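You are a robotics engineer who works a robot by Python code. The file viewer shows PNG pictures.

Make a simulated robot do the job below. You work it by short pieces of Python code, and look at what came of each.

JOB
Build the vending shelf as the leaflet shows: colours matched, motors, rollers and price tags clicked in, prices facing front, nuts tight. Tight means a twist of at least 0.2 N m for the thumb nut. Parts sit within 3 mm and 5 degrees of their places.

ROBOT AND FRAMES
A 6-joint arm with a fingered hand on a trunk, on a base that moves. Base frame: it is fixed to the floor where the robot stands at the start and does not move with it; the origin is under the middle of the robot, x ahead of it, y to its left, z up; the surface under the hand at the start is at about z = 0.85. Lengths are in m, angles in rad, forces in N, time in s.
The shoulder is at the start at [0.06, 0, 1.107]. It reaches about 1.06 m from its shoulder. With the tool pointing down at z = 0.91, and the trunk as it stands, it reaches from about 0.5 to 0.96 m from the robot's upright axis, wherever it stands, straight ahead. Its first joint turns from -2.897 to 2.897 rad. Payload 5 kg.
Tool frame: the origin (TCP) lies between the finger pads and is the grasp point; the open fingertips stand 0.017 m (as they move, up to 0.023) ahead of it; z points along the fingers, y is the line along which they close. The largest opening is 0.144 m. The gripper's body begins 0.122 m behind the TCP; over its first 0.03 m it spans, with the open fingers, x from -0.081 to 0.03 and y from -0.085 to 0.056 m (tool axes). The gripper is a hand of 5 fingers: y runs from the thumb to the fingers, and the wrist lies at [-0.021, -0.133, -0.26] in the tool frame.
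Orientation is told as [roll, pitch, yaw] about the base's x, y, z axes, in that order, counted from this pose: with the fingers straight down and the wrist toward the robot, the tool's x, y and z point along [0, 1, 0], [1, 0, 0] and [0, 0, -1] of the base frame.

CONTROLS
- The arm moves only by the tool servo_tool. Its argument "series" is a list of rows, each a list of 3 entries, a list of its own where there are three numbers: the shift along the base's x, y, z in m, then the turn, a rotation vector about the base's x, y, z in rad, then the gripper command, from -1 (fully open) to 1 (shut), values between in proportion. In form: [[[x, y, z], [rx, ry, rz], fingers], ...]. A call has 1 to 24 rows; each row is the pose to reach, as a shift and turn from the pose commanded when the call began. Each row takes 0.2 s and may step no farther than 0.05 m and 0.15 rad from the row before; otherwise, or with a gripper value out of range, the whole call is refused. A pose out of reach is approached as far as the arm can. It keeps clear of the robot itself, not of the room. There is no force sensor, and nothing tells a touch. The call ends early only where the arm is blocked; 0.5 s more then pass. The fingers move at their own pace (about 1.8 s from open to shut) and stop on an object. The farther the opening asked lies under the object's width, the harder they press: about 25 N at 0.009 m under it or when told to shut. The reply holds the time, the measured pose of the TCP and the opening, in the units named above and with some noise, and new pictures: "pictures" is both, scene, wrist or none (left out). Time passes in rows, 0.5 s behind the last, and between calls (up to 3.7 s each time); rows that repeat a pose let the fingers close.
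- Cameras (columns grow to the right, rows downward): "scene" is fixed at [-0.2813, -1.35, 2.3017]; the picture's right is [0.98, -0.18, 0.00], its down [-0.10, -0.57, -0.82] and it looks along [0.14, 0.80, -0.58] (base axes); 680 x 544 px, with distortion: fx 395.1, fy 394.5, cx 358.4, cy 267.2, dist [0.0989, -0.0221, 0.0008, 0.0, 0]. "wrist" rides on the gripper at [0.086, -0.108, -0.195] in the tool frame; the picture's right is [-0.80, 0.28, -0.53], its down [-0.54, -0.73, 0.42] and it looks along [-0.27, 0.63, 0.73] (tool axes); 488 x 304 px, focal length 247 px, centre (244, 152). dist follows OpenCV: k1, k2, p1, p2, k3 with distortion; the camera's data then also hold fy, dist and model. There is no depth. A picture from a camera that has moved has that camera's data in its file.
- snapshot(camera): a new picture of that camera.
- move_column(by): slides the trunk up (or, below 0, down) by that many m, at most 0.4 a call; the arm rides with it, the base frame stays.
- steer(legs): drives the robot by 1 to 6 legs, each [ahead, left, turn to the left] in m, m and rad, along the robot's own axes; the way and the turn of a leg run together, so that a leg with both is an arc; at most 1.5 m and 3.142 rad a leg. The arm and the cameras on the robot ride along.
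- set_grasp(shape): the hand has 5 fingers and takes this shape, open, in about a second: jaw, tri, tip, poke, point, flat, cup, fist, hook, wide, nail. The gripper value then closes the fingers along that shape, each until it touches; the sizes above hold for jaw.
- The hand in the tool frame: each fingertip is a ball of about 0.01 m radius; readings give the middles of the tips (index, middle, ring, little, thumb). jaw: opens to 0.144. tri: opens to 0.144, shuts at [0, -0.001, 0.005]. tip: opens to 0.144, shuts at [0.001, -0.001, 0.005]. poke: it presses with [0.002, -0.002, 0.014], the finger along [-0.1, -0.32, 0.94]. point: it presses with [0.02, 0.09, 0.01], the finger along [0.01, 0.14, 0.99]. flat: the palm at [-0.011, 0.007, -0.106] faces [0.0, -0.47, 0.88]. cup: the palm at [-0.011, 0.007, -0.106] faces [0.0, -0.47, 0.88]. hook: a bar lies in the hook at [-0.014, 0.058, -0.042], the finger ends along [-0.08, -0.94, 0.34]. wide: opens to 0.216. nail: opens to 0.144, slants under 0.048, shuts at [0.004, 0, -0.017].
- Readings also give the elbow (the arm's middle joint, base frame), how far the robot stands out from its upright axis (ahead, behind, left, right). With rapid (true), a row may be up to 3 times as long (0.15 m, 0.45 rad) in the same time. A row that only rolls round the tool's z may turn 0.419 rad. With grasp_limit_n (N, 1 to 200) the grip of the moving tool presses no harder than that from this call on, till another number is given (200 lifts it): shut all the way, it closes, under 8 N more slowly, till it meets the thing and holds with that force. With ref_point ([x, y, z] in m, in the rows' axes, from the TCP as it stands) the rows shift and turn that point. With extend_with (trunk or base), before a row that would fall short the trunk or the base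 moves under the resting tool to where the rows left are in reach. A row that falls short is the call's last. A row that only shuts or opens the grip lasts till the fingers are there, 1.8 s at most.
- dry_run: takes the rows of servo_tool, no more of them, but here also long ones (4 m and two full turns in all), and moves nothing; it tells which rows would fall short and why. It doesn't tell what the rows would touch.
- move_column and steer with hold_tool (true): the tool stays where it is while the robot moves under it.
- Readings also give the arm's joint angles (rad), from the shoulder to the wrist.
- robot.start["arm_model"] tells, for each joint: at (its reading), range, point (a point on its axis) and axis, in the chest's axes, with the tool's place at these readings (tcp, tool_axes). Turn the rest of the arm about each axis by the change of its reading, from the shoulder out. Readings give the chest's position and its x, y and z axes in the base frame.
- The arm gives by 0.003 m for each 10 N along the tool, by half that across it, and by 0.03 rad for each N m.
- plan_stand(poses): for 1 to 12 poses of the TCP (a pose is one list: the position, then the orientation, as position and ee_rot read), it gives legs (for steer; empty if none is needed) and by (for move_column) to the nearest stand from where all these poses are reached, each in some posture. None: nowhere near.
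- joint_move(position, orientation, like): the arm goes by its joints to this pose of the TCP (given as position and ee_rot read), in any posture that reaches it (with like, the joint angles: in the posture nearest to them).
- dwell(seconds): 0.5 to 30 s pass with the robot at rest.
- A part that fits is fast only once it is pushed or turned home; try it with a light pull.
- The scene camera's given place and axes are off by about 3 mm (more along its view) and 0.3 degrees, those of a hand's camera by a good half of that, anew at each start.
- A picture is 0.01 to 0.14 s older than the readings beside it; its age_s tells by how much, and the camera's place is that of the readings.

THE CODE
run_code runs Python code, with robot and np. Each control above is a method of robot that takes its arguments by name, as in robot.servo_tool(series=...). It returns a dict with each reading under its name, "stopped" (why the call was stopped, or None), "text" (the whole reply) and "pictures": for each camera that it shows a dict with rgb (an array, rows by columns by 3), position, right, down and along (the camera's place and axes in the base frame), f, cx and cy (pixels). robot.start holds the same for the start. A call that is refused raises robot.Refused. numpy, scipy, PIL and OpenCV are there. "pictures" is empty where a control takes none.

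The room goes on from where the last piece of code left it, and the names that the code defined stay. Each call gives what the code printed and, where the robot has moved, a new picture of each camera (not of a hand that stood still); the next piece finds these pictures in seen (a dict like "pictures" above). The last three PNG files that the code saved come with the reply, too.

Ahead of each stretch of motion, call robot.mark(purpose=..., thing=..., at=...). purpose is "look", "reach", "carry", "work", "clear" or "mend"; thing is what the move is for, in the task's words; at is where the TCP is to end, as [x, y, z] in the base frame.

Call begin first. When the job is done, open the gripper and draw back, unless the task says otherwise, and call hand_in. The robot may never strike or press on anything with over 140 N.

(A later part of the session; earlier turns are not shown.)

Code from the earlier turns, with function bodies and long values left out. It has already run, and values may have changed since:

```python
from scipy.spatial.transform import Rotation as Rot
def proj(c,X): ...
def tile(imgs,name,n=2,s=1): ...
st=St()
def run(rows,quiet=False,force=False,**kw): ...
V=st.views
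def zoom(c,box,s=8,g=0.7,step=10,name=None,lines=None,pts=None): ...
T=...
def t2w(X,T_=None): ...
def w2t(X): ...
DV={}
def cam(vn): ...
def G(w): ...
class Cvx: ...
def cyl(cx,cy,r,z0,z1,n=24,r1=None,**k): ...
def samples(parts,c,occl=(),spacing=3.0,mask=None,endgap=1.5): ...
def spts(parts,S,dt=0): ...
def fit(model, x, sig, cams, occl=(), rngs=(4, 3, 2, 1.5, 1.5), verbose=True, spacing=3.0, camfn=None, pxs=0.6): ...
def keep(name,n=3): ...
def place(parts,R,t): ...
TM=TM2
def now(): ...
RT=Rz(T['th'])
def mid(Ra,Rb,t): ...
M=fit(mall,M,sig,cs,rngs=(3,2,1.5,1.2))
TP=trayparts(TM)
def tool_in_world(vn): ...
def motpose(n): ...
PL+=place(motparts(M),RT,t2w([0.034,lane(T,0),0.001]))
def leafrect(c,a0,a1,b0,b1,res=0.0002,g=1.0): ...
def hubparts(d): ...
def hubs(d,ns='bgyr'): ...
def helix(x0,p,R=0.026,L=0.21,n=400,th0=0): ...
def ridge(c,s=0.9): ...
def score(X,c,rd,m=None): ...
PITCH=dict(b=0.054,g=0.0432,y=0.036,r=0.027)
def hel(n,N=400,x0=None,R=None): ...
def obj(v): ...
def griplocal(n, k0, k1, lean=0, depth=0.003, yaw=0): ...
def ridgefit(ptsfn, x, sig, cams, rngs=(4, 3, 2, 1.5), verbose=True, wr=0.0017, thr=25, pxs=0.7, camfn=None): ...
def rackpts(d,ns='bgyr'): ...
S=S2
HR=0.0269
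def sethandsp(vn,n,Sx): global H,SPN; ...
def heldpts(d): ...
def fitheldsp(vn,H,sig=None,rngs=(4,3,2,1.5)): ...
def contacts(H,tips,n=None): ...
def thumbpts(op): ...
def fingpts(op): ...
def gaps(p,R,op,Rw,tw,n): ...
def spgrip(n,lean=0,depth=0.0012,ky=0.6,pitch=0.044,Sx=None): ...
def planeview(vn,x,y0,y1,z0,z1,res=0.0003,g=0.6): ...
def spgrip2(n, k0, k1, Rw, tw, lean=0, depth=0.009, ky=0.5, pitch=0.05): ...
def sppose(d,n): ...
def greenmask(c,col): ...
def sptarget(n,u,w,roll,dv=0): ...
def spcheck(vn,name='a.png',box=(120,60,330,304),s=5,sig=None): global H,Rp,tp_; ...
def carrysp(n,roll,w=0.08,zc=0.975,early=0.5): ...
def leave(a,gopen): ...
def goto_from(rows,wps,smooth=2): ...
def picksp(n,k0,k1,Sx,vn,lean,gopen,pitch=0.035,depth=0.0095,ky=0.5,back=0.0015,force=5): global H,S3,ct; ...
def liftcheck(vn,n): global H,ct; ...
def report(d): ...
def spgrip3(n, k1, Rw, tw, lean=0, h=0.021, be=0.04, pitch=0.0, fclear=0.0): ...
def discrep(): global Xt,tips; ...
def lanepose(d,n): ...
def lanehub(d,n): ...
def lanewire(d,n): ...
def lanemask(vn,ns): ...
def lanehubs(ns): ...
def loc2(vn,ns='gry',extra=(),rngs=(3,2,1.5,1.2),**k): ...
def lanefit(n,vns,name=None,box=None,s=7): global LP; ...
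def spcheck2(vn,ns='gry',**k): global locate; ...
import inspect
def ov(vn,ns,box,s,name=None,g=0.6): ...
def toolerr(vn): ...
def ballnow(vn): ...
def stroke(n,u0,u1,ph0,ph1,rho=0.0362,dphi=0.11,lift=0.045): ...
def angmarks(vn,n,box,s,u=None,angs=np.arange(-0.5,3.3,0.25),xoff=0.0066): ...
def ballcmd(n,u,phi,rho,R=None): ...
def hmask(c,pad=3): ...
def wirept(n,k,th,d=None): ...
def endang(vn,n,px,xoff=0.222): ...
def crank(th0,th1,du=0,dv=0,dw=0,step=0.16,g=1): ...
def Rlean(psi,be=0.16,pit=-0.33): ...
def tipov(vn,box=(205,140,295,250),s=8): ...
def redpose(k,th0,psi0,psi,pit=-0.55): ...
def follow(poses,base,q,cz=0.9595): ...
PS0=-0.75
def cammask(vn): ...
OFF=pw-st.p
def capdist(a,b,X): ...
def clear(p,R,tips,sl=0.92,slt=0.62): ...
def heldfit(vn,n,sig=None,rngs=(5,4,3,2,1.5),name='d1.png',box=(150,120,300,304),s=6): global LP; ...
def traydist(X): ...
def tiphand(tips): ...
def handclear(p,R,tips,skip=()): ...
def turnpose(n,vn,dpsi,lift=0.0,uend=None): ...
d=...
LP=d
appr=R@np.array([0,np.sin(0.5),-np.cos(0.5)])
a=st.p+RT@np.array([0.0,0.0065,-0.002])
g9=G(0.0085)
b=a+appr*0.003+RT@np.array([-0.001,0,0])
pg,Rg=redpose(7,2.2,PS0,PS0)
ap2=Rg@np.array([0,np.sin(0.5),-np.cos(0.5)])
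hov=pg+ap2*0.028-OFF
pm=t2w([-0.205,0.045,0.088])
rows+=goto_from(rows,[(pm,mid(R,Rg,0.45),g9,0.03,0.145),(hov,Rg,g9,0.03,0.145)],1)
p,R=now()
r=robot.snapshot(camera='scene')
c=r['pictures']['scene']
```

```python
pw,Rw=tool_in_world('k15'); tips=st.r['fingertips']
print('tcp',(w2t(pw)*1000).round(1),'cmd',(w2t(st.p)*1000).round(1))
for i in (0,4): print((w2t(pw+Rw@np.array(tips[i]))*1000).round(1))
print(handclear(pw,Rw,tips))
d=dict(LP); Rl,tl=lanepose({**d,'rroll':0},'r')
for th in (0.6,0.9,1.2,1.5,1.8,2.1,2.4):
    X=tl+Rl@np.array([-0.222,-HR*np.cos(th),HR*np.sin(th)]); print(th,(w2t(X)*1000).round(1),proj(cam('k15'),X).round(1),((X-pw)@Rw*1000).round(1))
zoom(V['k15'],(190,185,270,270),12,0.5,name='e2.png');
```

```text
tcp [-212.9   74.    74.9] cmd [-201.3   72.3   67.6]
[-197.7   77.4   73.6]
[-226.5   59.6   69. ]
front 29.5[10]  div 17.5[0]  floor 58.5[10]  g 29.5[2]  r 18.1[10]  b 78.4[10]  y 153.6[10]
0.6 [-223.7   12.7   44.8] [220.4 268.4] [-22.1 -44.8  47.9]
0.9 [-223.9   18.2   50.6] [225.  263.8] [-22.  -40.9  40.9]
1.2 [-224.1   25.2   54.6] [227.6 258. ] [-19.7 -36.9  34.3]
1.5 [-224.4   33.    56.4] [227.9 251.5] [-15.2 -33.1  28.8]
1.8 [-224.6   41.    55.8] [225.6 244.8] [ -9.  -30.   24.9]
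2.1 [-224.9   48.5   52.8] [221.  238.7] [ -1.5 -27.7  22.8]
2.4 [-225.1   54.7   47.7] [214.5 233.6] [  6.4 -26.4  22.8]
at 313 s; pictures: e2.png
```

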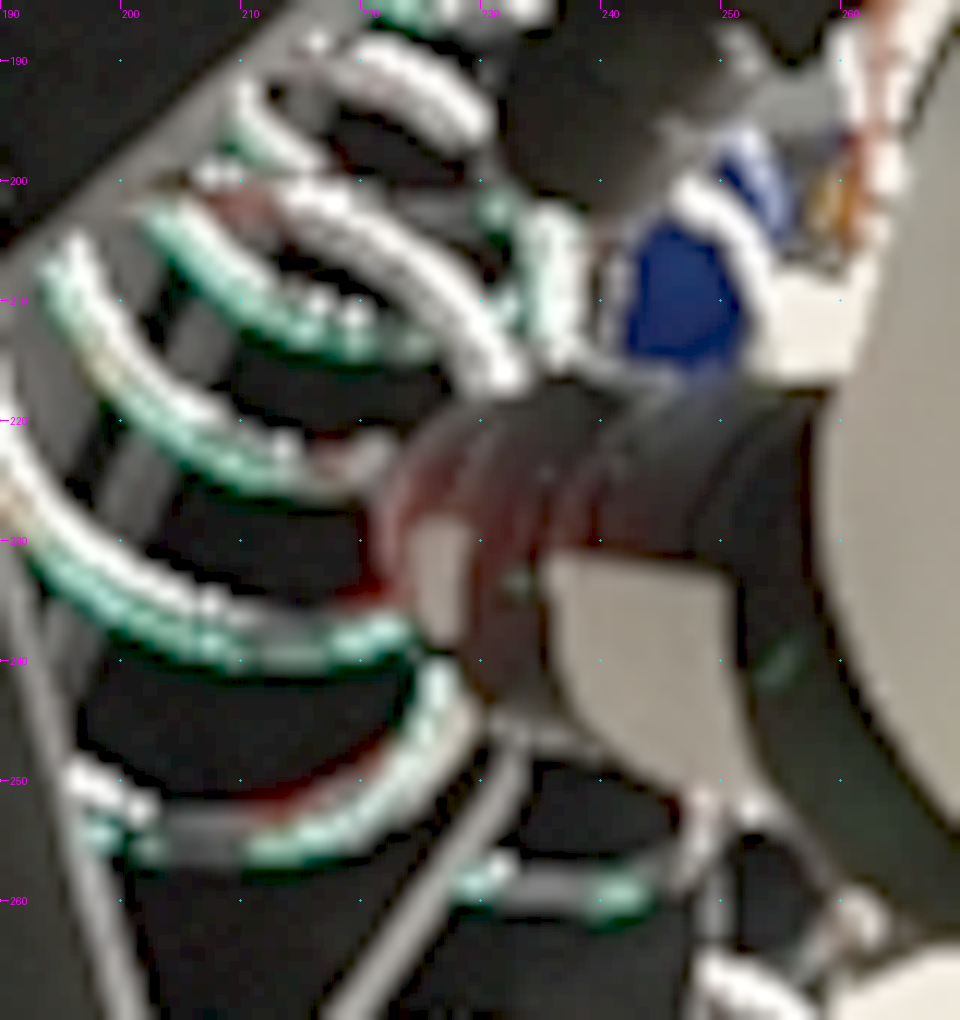

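```python
from scipy.optimize import least_squares
P=np.array([(197,252),(207,256.5),(216,255),(222,251),(226,245),(192,228),(200,235),(212,238.5),(222,237.5),(195.5,207),(200,215),(210,222.5),(219,224),(204,204),(210,209.5),(220,213),(216,201.5),(225,208),(231.5,215.5),(222,190),(229,195),(189,217)])
c=cam('k15')
def resf(x,ret=False):
    d={**LP,'ru':x[0],'rroll':x[1],'ryaw':x[2],'rpit':x[3],'rw':x[4]}; Rl,tl=lanepose(d,'r'); W=helix(d['x0'],PITCH['r'],HR,d['x0']+0.225,3000)@Rl.T+tl; uv=proj(c,W)
    D=np.linalg.norm(P[:,None]-uv[None],axis=2)
    if ret: return d,D.argmin(1)/3000*0.225/0.027
    return np.r_[D.min(1),(x[0]+0.001)/0.001,(x[4]-0.029)/0.003]
out=[]
for ro in (-1.2,-1.8):
  for yw in (-0.05,-0.025,0,0.03):
    for pt in (0,-0.03,-0.06,-0.1):
        s=least_squares(resf,[-0.001,ro,yw,pt,0.029],x_scale=[.001,.1,.01,.01,.001],loss='soft_l1'); out.append((s.cost,s.x))
out.sort(key=lambda t:t[0])
for o in out[:10]: print(round(o[0],2),(o[1]*1000).round(1))
d,tn=resf(out[0][1],True); print(tn.round(2)); LP=d
X=(lanewire(LP,'r')[0]-pw)@Rw; print((X[-12:]*1000).round(1)); ov('k15','r',(175,140,275,275),8,'e3.png');
```

```text
4.03 [   -1.  -1776.7   -37.    -13.5    29.4]
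4.04 [   -1.  -1825.    -36.2   -14.4    29.2]
4.04 [   -0.9 -1661.2   -38.2   -12.     29.8]
4.05 [   -1.1 -1896.1   -35.6   -14.5    29.1]
4.06 [   -1.1 -1913.6   -35.4   -14.5    29.1]
4.06 [   -0.9 -1625.5   -38.7   -11.9    29.9]
4.07 [   -0.9 -1645.    -38.6   -12.9    29.7]
4.09 [   -1.1 -1920.4   -35.5   -12.5    29.3]
4.09 [   -0.9 -1593.7   -39.1   -10.9    30.1]
4.16 [   -1.2 -2055.5   -34.    -13.5    29. ]
[7.64 7.71 7.77 7.82 7.88 6.55 6.62 6.7  6.78 5.48 8.18 5.65 5.72 4.54 4.61 4.69 3.62 7.06 6.99 6.12 2.72 8.24]
[[-13.  -34.   44.1]
 [-13.6 -32.9  41.1]
 [-13.9 -31.6  38.1]
 [-13.8 -30.4  35.1]
 [-13.4 -29.   32.1]
 [-12.5 -27.7  29.3]
 [-11.3 -26.3  26.6]
 [ -9.8 -25.   24. ]
 [ -7.9 -23.7  21.7]
 [ -5.7 -22.5  19.6]
 [ -3.3 -21.4  17.7]
 [ -0.6 -20.5  16.1]]
at 313 s; pictures: e3.png
```

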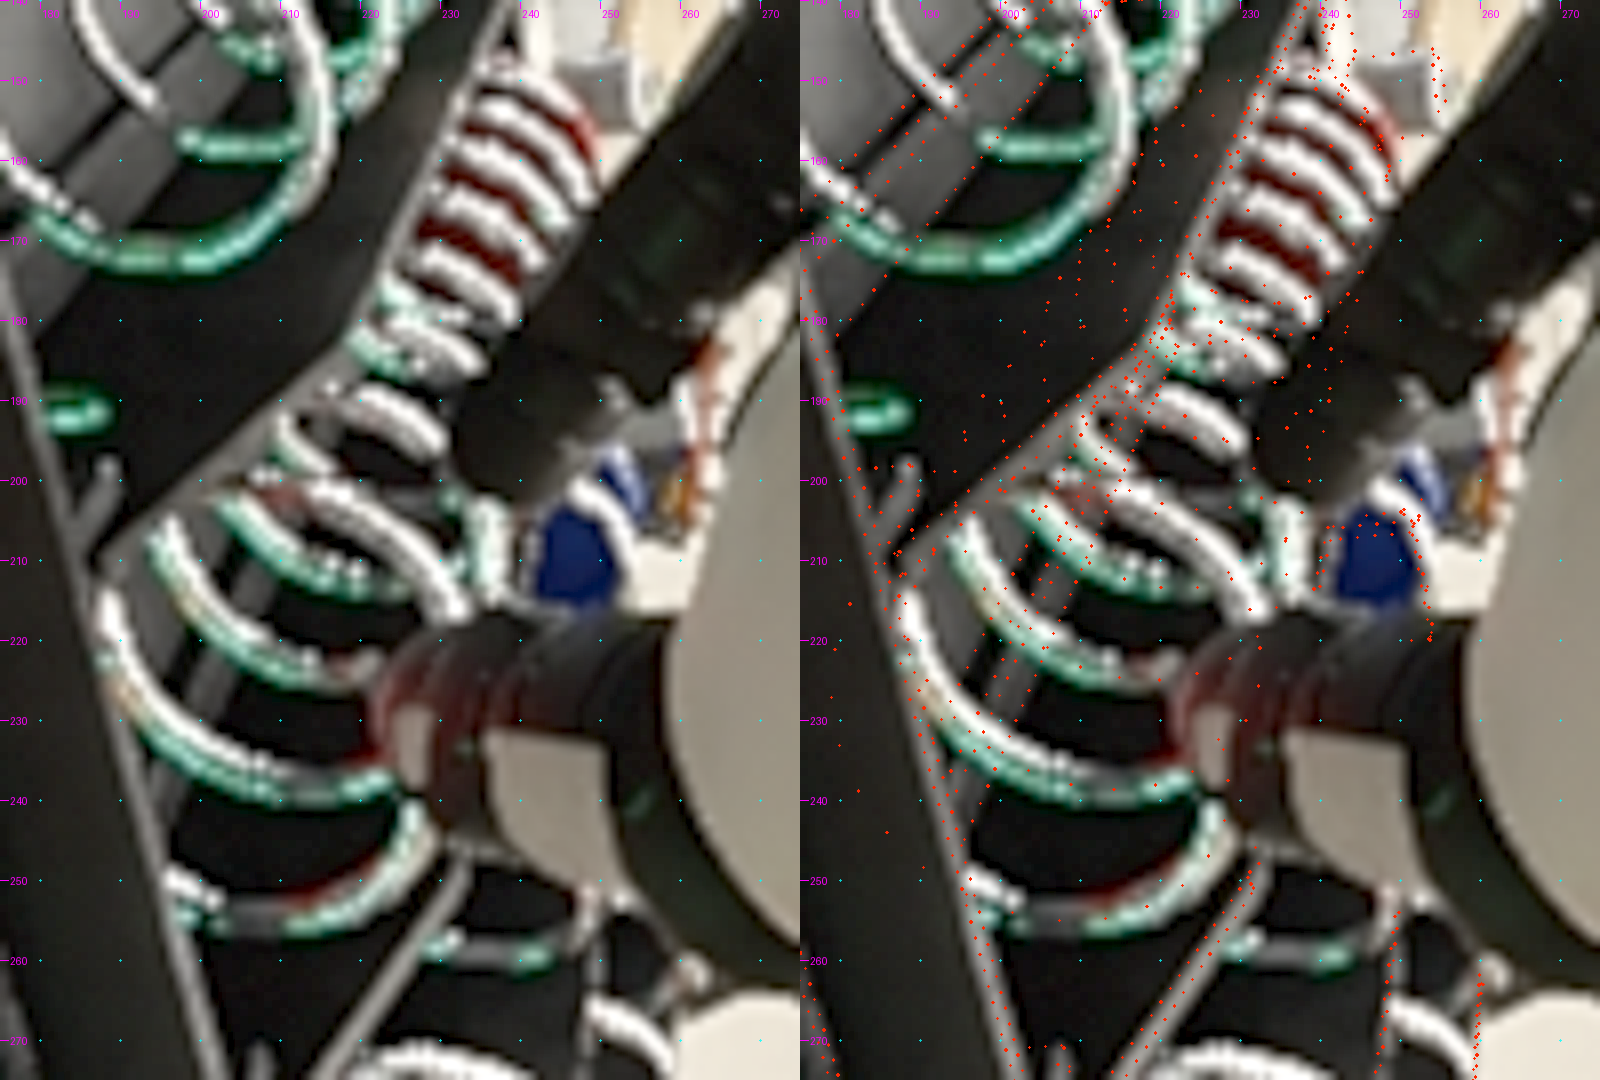

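```python
p,R=now(); tgt=p+RT@np.array([-0.004,0.002,0.013])
rows=[(0.4*st.p+0.6*p+[0,0,0.002],st.R,st.g),(p+RT@np.array([-0.003,0,0.005]),st.R,st.g),(tgt,st.R,st.g)]
robot.mark(purpose='mend',thing='red spiral',at=[float(x) for x in tgt])
run(rows); keep('k16'); print(st.r['fingertips'])
LP.update(ryaw=-0.01,rpit=0,rw=0.029,rroll=-1.6)
heldfit('k16','r',{'rroll':.3,'ryaw':.03,'rpit':.01,'ru':0.001},box=(140,140,290,304),name='e4.png')
```

```text
t 313.7 pos [0.3454, 0.0514, 0.951] err mm [-0.1 -0.6  2.7] rot err [ 0.002  0.002 -0.002] w 0.0061 stopped None
[[0.0012, 0.0145, 0.0062], [-0.0116, -0.0051, -0.0669], [-0.035, -0.01, -0.0787], [-0.0516, -0.0119, -0.0882], [0.0059, -0.0051, 0.0005]]
n [757] med res 0.37 a=-0.1(0.2) b=0.9(0.2) c=-0.7(0.2) d=-0.5(0.6) e=-0.6(0.6) f=0.6(0.5)
n [95] med res 0.27 rroll=-1717.7(55.8) ryaw=-9.9(3.3) rpit=4.0(2.1) ru=0.3(0.8)
wire in tool [  5.1 -27.3  35.3]
at 314 s; pictures: scene, wrist, e4.png
```

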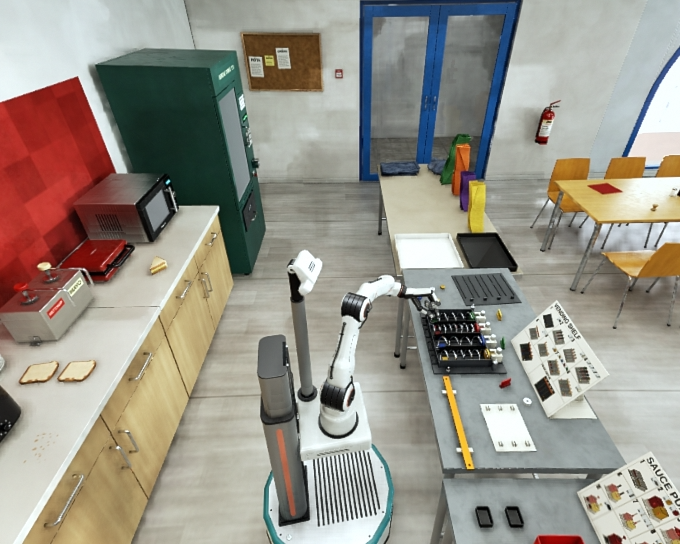

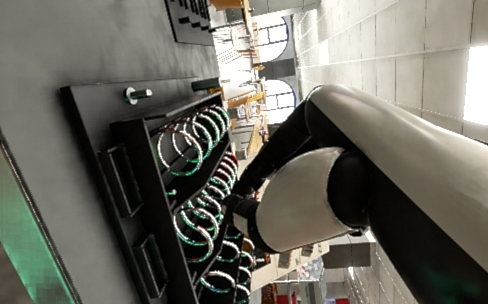

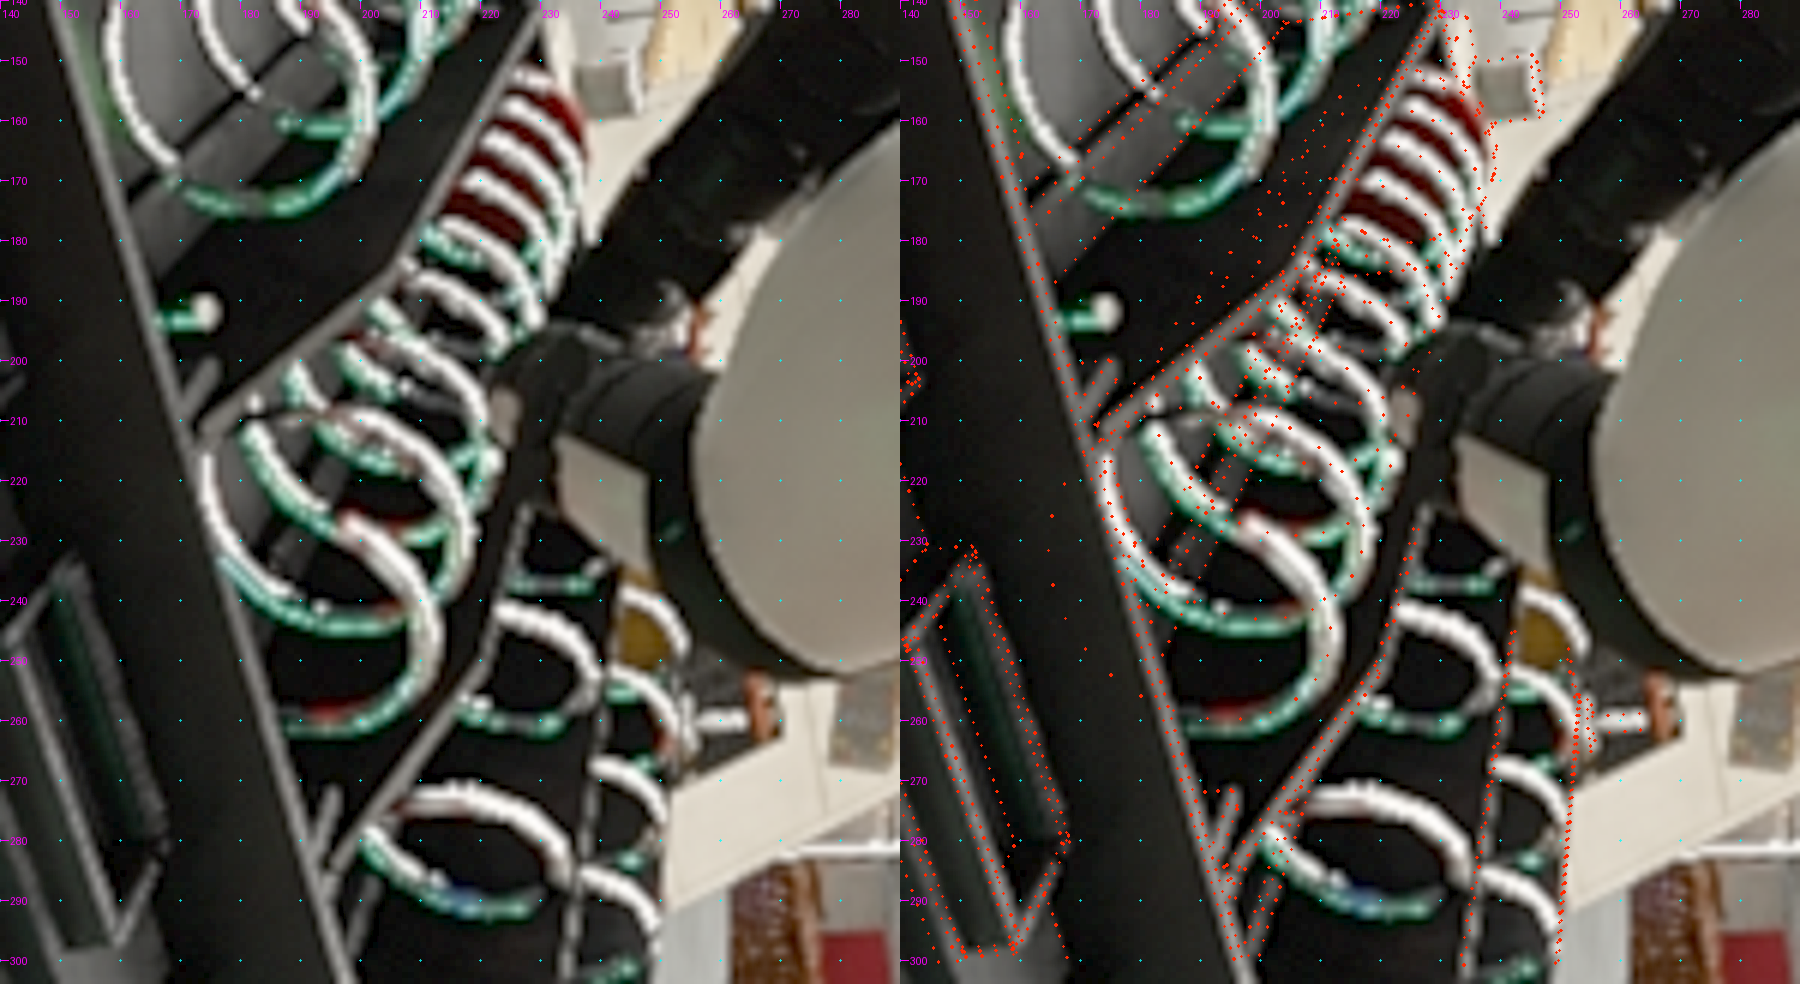

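```python
LP.update(rroll=-2.4,ru=-0.002)
c=cam('k16'); c['mask']=hmask(c,1)
LP=ridgefit(lambda d:lanewire(d,'r'),LP,{'rroll':.03,'ryaw':.02,'rpit':.01,'ru':0.003},[c],rngs=(3,2,1.5))
endang('k16','r',(198.3,227.3)); endang('k16','g',(174.0,193.0))
r=robot.snapshot(camera='wrist'); keep('k16b'); DV['k16b']=DV['k16']
tile(ov('k16b','r',(160,130,290,280),6),'e5.png',2)
```

```text
n [87] med res 0.25 rroll=-2400.8(30.0) ryaw=-0.7(5.8) rpit=9.4(3.5) ru=-0.7(1.1)
roll -2.340  miss 0.5 px
roll -0.165  miss 0.8 px
at 314 s; pictures: e5.png
```

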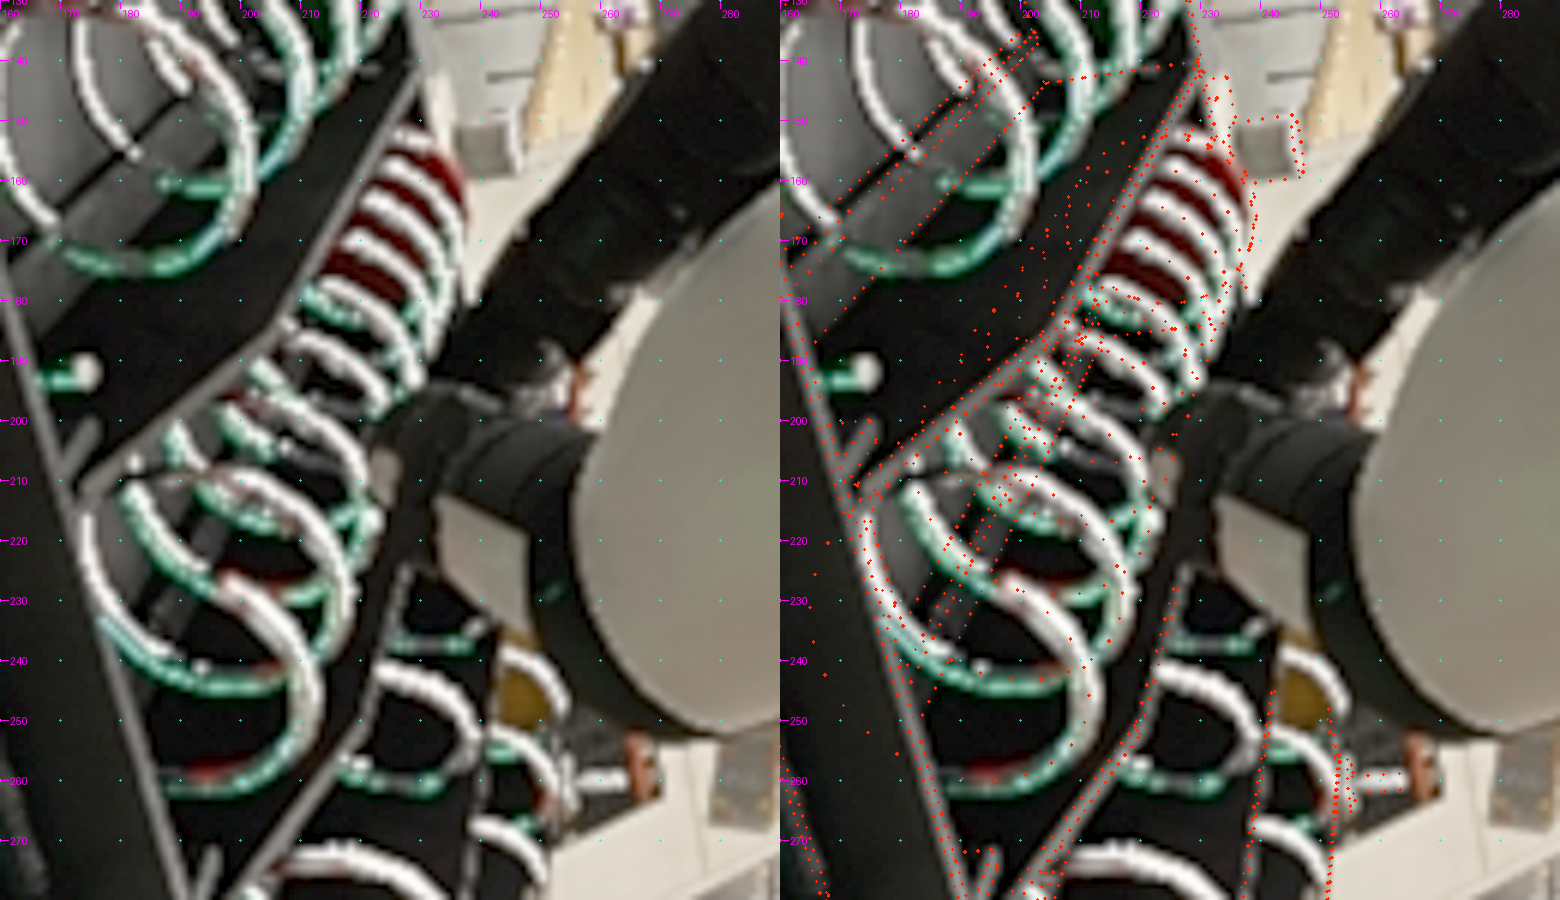

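```python
LP.update(yu=-0.003,yv=0,yw=0.029,yroll=0.0)
cs=[cam(v) for v in ['k0','k1','k2','k3','k4']]
for c in cs: c['mask']=hmask(c,2)
d=fit(lambda d:lanehub(d,'y'),LP,{'yu':.003,'yv':.001,'yw':.0005},cs,occl=TP+PL,rngs=(3,2,1.5,1.2),spacing=1.0); LP=d
d=fit(lambda d:lanehub(d,'b'),LP,{'bu':.003,'bv':.001,'bw':.0005},cs,occl=TP+PL,rngs=(3,2,1.5,1.2),spacing=1.0); LP=d
tile(ov('k3','yb',(300,240,400,304),8)+ov('k4','yb',(300,240,400,304),8)+ov('k1','yb',(300,240,400,304),8),'e6.png',2)
```

```text
n [13, 14, 56, 59, 64] med res 0.25 yu=-1.2(0.4) yv=-0.0(0.6) yw=29.2(0.4)
n [48, 65, 15, 17, 0] med res 0.40 bu=-1.7(0.4) bv=0.3(0.6) bw=29.1(0.4)
at 314 s; pictures: e6.png
```

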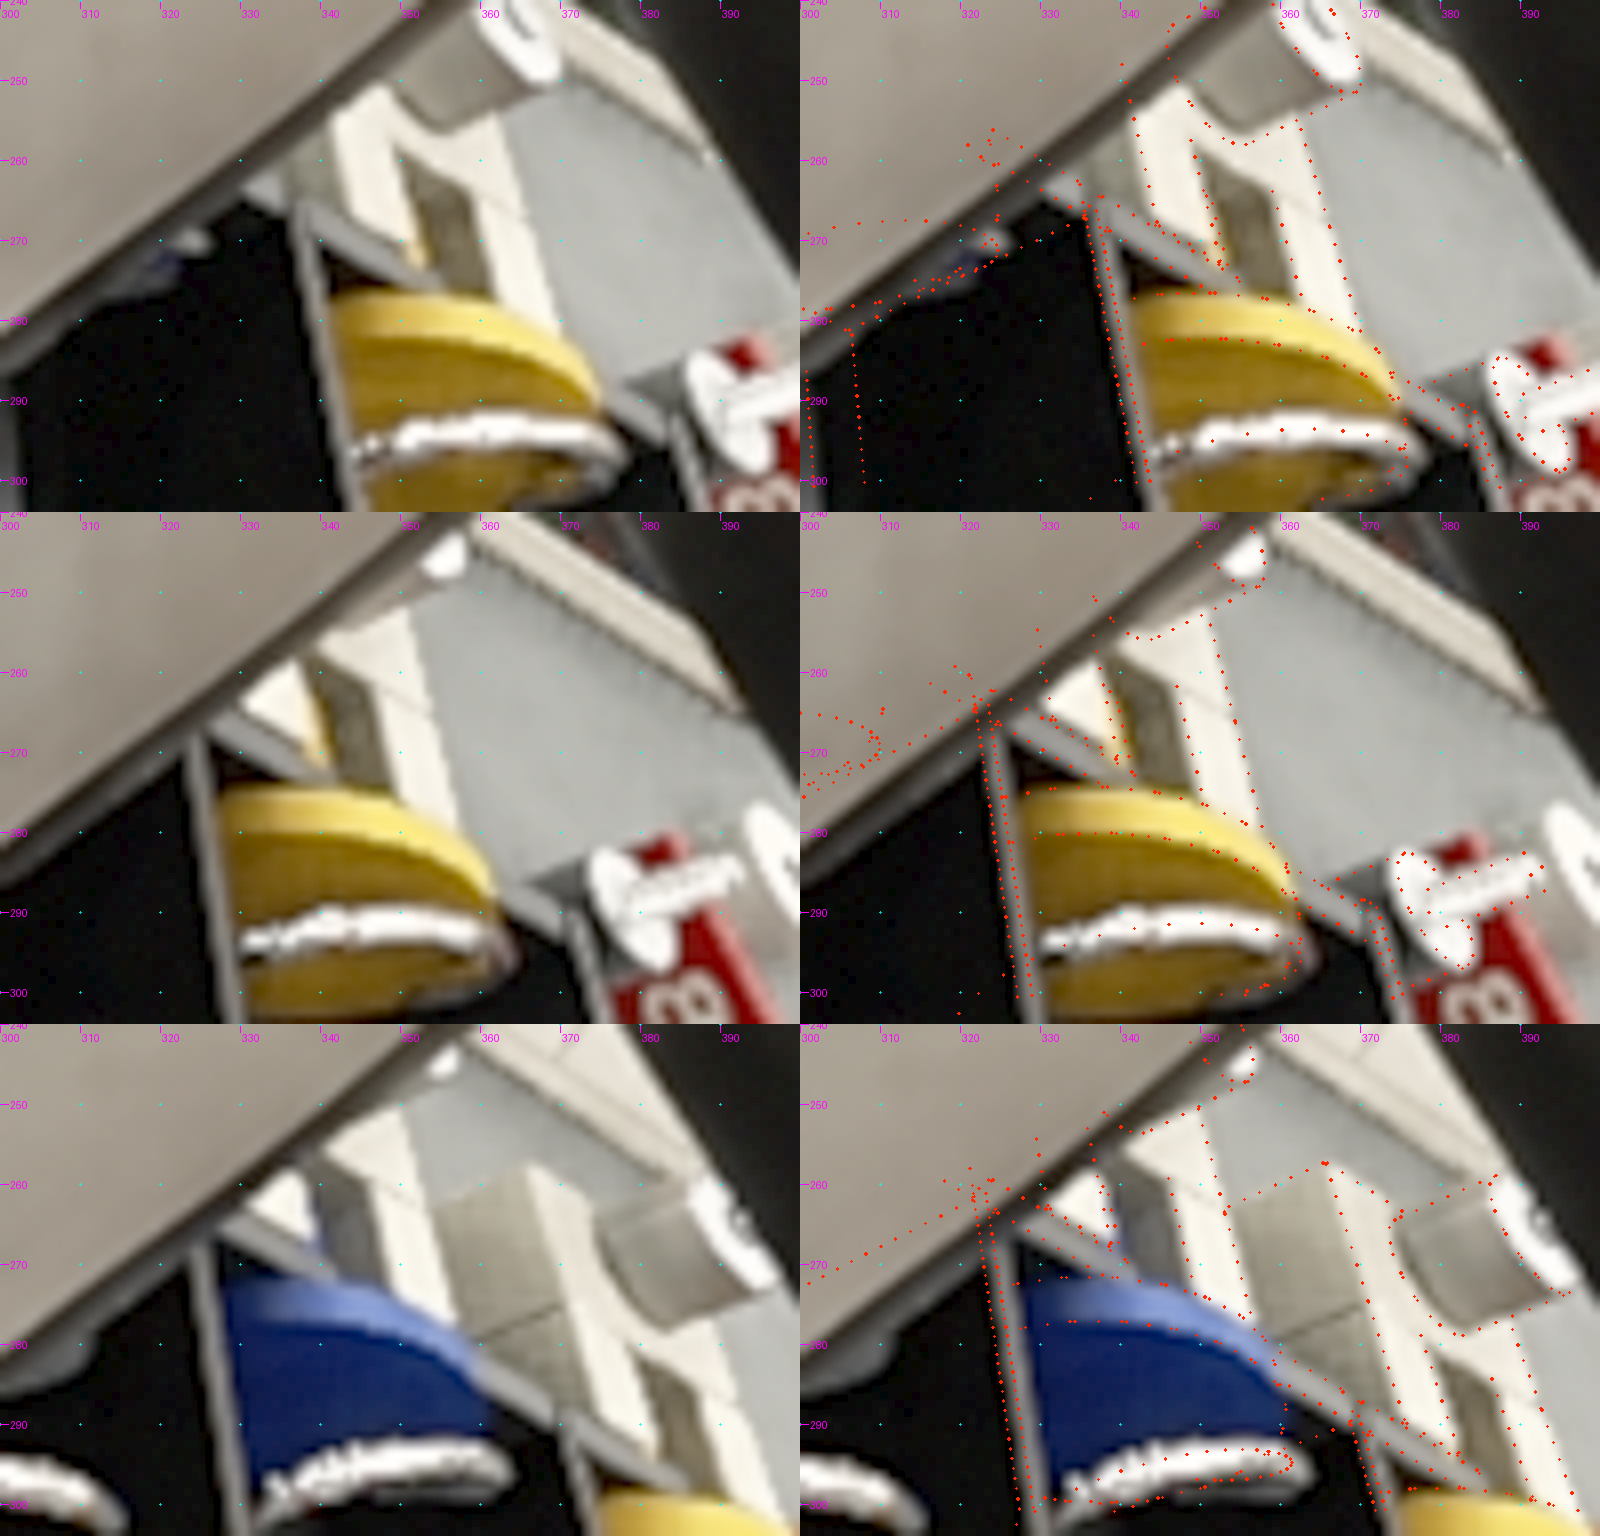

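```python
print({k:round(float(v)*1000,1) for k,v in TM.items()} if isinstance(TM,dict) else type(TM))
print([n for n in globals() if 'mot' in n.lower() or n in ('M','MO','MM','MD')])
print({k:round(float(v)*1000,1) for k,v in T.items()})
```

```text
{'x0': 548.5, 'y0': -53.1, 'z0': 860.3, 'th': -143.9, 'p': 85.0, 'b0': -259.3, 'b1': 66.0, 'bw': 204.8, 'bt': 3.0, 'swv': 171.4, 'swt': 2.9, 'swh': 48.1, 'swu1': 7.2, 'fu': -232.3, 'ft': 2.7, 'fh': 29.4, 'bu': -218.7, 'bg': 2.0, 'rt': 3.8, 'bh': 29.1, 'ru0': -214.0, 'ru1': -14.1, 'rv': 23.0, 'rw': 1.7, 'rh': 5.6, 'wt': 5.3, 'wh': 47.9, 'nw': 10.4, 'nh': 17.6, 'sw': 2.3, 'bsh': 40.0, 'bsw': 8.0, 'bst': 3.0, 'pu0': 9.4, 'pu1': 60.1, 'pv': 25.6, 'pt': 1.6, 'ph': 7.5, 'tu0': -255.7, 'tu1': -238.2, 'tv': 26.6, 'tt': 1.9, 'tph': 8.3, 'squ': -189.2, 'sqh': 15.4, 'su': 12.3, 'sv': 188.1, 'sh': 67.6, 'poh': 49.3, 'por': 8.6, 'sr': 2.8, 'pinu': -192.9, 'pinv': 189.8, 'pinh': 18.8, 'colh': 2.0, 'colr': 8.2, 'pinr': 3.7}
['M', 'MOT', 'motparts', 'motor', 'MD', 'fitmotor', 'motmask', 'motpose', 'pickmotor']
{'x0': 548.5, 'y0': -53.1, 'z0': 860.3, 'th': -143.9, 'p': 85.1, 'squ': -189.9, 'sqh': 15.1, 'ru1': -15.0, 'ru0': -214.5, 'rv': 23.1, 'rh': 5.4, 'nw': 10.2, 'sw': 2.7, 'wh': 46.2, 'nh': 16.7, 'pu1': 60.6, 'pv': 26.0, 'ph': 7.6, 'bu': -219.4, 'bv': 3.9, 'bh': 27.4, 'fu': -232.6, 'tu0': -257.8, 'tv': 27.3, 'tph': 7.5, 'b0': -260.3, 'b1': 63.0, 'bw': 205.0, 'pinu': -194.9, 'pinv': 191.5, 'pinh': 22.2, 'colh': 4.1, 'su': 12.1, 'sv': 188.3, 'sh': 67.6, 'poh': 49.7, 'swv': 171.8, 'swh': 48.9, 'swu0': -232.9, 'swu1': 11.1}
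at 314 s; pictures: none, as the robot has not moved
```

```python
print({k:round(float(v)*1000,1) for k,v in M.items()})
print([(w2t(q.v.mean(0))*1000).round(1) for q in PL][-8:])
for q in PL[-6:]: 
    Q=np.array([w2t(x) for x in q.v])*1000; print(Q.min(0).round(1),Q.max(0).round(1))
d0={**LP,'gu':-0.0056,'gv':0.001,'gw':0.0288,'gyaw':-0.01,'gpit':0.003,'groll':-0.8,'sl':0.027,'sr':0.009}
cs=[cam(v) for v in ['k2','k3','k4','k0','s4p4']]
for c in cs: c['mask']=hmask(c,2)
mdl_=lambda d:place(hubparts({**S,'sl':d['sl'],'sr':d['sr']}),*lanepose(d,'g'))
d=fit(mdl_,d0,{'gu':.002,'gv':.001,'gw':.0005,'sl':0.003,'sr':0.001},cs,occl=TP+PL,rngs=(3,2,1.5,1.2),spacing=0.7)
ims=[]
for c in cs[:3]:
    q=proj(c,lanepose(d,'g')[1]+[0.015,0,0.01]); box=(int(q[0]-25),int(q[1]-25),int(q[0]+25),int(q[1]+20)); parts=mdl_(d)+PL+TP
    ims.append(zoom(c,box,12,0.6,pts=spts(parts,samples(parts,c,(),1.0,None,0.3))))
tile(ims,'e7.png',3)
```

```text
{'mL': 47.8, 'mW': 47.9, 'mH': 44.2, 'mf': 20.5, 'mn': 9.8, 'mnb': 20.0, 'cx': 11.9, 'cr': 10.5, 'ch': 21.1, 'tz': 849.3, 'Ax': 375.5, 'Ay': 471.5, 'Aa': -146.0, 'Bx': 525.3, 'By': 500.5, 'Ba': -905.3, 'Cx': 778.0, 'Cy': -28.8, 'Ca': 2343.4, 'Dx': 809.8, 'Dy': 94.9, 'Da': 1206.9}
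[array([20.1, 25.7, 23.1]), array([20.1, 42.5, 11. ]), array([45.4, 42.5, 55.8]), array([ 44.2, 127.6,  23.1]), array([ 20.6, 144.5,  23.1]), array([ 20.6, 110.7,  23.1]), array([ 20.6, 127.6,  11. ]), array([ 45.9, 127.6,  55.8])]
[34.9 32.  45.2] [55.9 53.  66.3]
[ 30.6 103.6   1. ] [ 57.9 151.5  45.2]
[ 10.1 137.4   1. ] [ 31.1 151.5  45.2]
[ 10.1 103.6   1. ] [ 31.1 117.8  45.2]
[ 10.1 117.3   1. ] [ 31.1 137.9  21. ]
[ 35.4 117.1  45.2] [ 56.4 138.1  66.3]
n [161, 181, 183, 123, 117] med res 0.23 gu=-5.3(0.2) gv=0.9(0.1) gw=28.6(0.2) sl=28.0(0.4) sr=9.6(0.3)
at 314 s; pictures: e7.png
```

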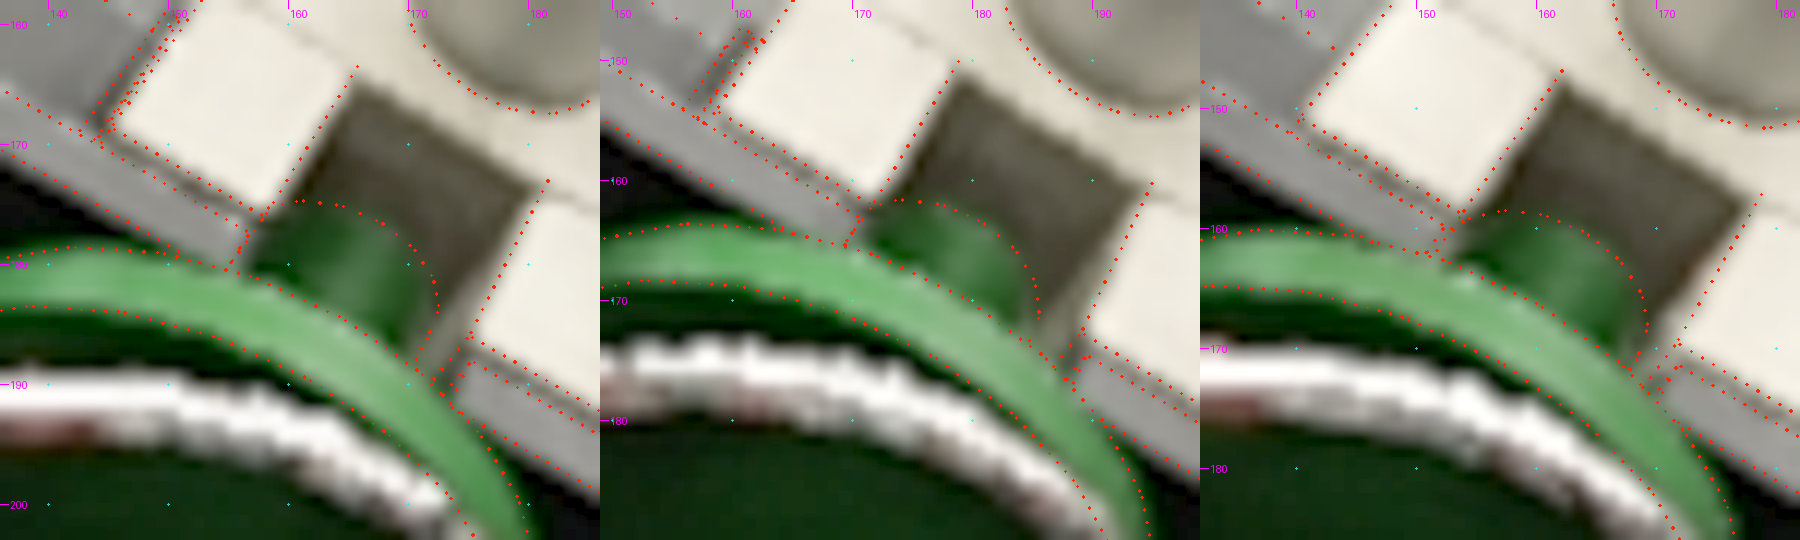

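```python
def seenin(X,margin=5,maxd=0.6):
    out=[]
    for vn,c in V.items():
        if c['rgb'].shape[1]!=488: continue
        cc=cam(vn); dep=(np.array(X)-cc['position'])@np.array(cc['along'])
        if dep<0.05 or dep>maxd: continue
        q=proj(cc,np.array(X))
        if margin<q[0]<488-margin and margin<q[1]<304-margin and not hmask(c,2)[int(q[1]),int(q[0])]: out.append((vn,round(float(np.linalg.norm(X-cc['position'])),2),q.round(0).astype(int).tolist()))
    return out
for X in [(0.303,-0.268,0.871),(0.277,-0.465,0.871),(0.253,-0.645,0.871)]: print(X,seenin(np.array(X),maxd=0.8))
r=robot.snapshot(camera='scene'); c=r['pictures']['scene']; zoom(c,(425,365,505,480),9,0.9,name='e8.png')
```

```text
(0.303, -0.268, 0.871) [('w0', 0.43, [99, 158]), ('w1', 0.57, [42, 25]), ('t1', 0.41, [107, 109]), ('t2', 0.41, [241, 298]), ('s1g5', 0.89, [425, 114]), ('s2g0', 0.93, [446, 111]), ('s2g1', 0.92, [466, 100]), ('s2g2', 0.92, [464, 101]), ('s4g0', 0.9, [384, 89]), ('s4g1', 0.89, [397, 86]), ('s4g2', 0.89, [395, 87])]
(0.277, -0.465, 0.871) [('w0', 0.43, [204, 235]), ('w1', 0.49, [142, 104]), ('t1', 0.42, [215, 189]), ('m4p0', 0.81, [365, 83]), ('m4p2', 0.81, [360, 88]), ('m4p4', 0.81, [361, 88]), ('m4p5', 0.81, [364, 86]), ('m4p6', 0.81, [363, 86]), ('m4p7', 0.81, [361, 87]), ('m4p8', 0.81, [361, 87]), ('m4p9', 0.81, [365, 87]), ('m4p10', 0.81, [363, 86]), ('s3g5', 1.08, [477, 61])]
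(0.253, -0.645, 0.871) [('w0', 0.51, [284, 294]), ('w1', 0.48, [220, 167])]
at 314 s; pictures: e8.png
```

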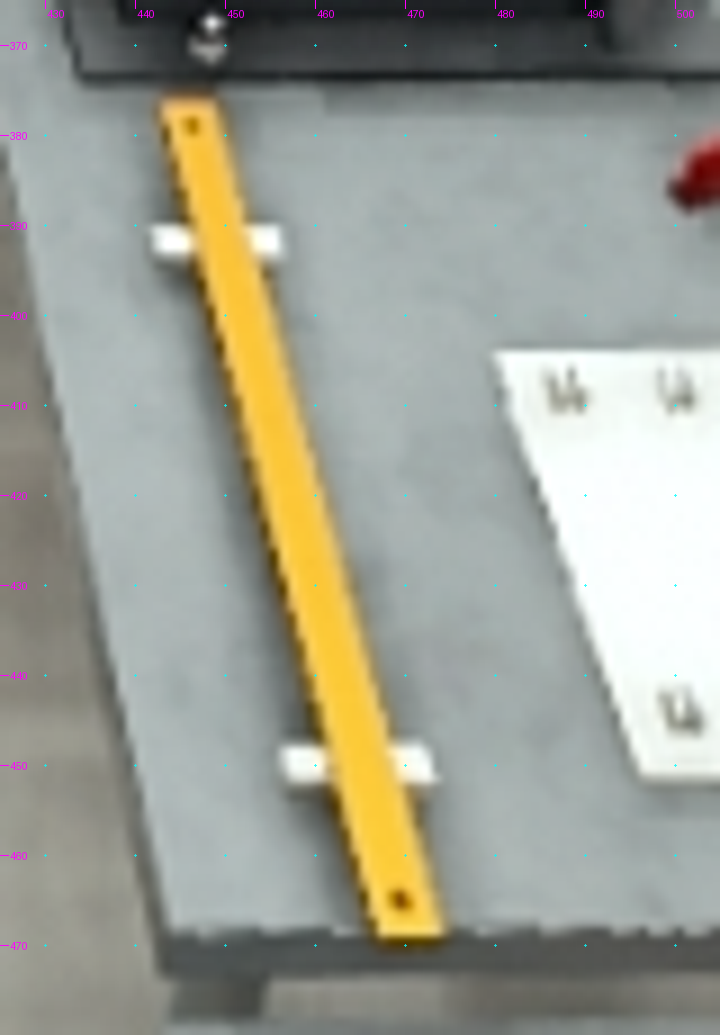

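```python
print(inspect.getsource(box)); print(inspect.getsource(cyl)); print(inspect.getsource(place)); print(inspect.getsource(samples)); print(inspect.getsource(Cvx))
tile([zoom(V['w0'],(70,130,310,304),4,0.8),zoom(V['w1'],(20,0,260,200),4,0.8),zoom(V['t1'],(80,80,320,280),4,0.8),zoom(V['t2'],(200,260,300,304),9,0.8)],'e9.png',2)
```

```text
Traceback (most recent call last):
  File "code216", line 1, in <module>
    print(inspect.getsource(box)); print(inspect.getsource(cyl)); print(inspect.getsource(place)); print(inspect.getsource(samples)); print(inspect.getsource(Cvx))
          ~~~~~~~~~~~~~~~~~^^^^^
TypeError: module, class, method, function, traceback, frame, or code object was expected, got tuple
at 314 s; pictures: none, as the robot has not moved
```

```python
import linecache, ast
def restore(name):
    src=None
    for k in sorted([k for k in linecache.cache if str(k).startswith('code')],key=lambda s:int(s[4:])):
        txt=''.join(linecache.cache[k][2])
        try: tr=ast.parse(txt)
        except Exception: continue
        for nd in tr.body:
            if isinstance(nd,ast.FunctionDef) and nd.name==name: src=ast.get_source_segment(txt,nd)
    exec(src,globals()); return src
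print(restore('box'))
# any other helper that got overwritten?
names=set()
for k in linecache.cache:
    if str(k).startswith('code'):
        try: names|={nd.name for nd in ast.parse(''.join(linecache.cache[k][2])).body if isinstance(nd,(ast.FunctionDef,ast.ClassDef))}
        except Exception: pass
print([n for n in names if not callable(globals().get(n))])
tile([zoom(V['w0'],(70,130,310,304),4,0.8),zoom(V['w1'],(20,0,260,200),4,0.8),zoom(V['t1'],(80,80,320,280),4,0.8),zoom(V['t2'],(200,260,300,304),9,0.8)],'e9.png',2)
```

```text
['res', 'ends']
at 314 s; pictures: e9.png
```

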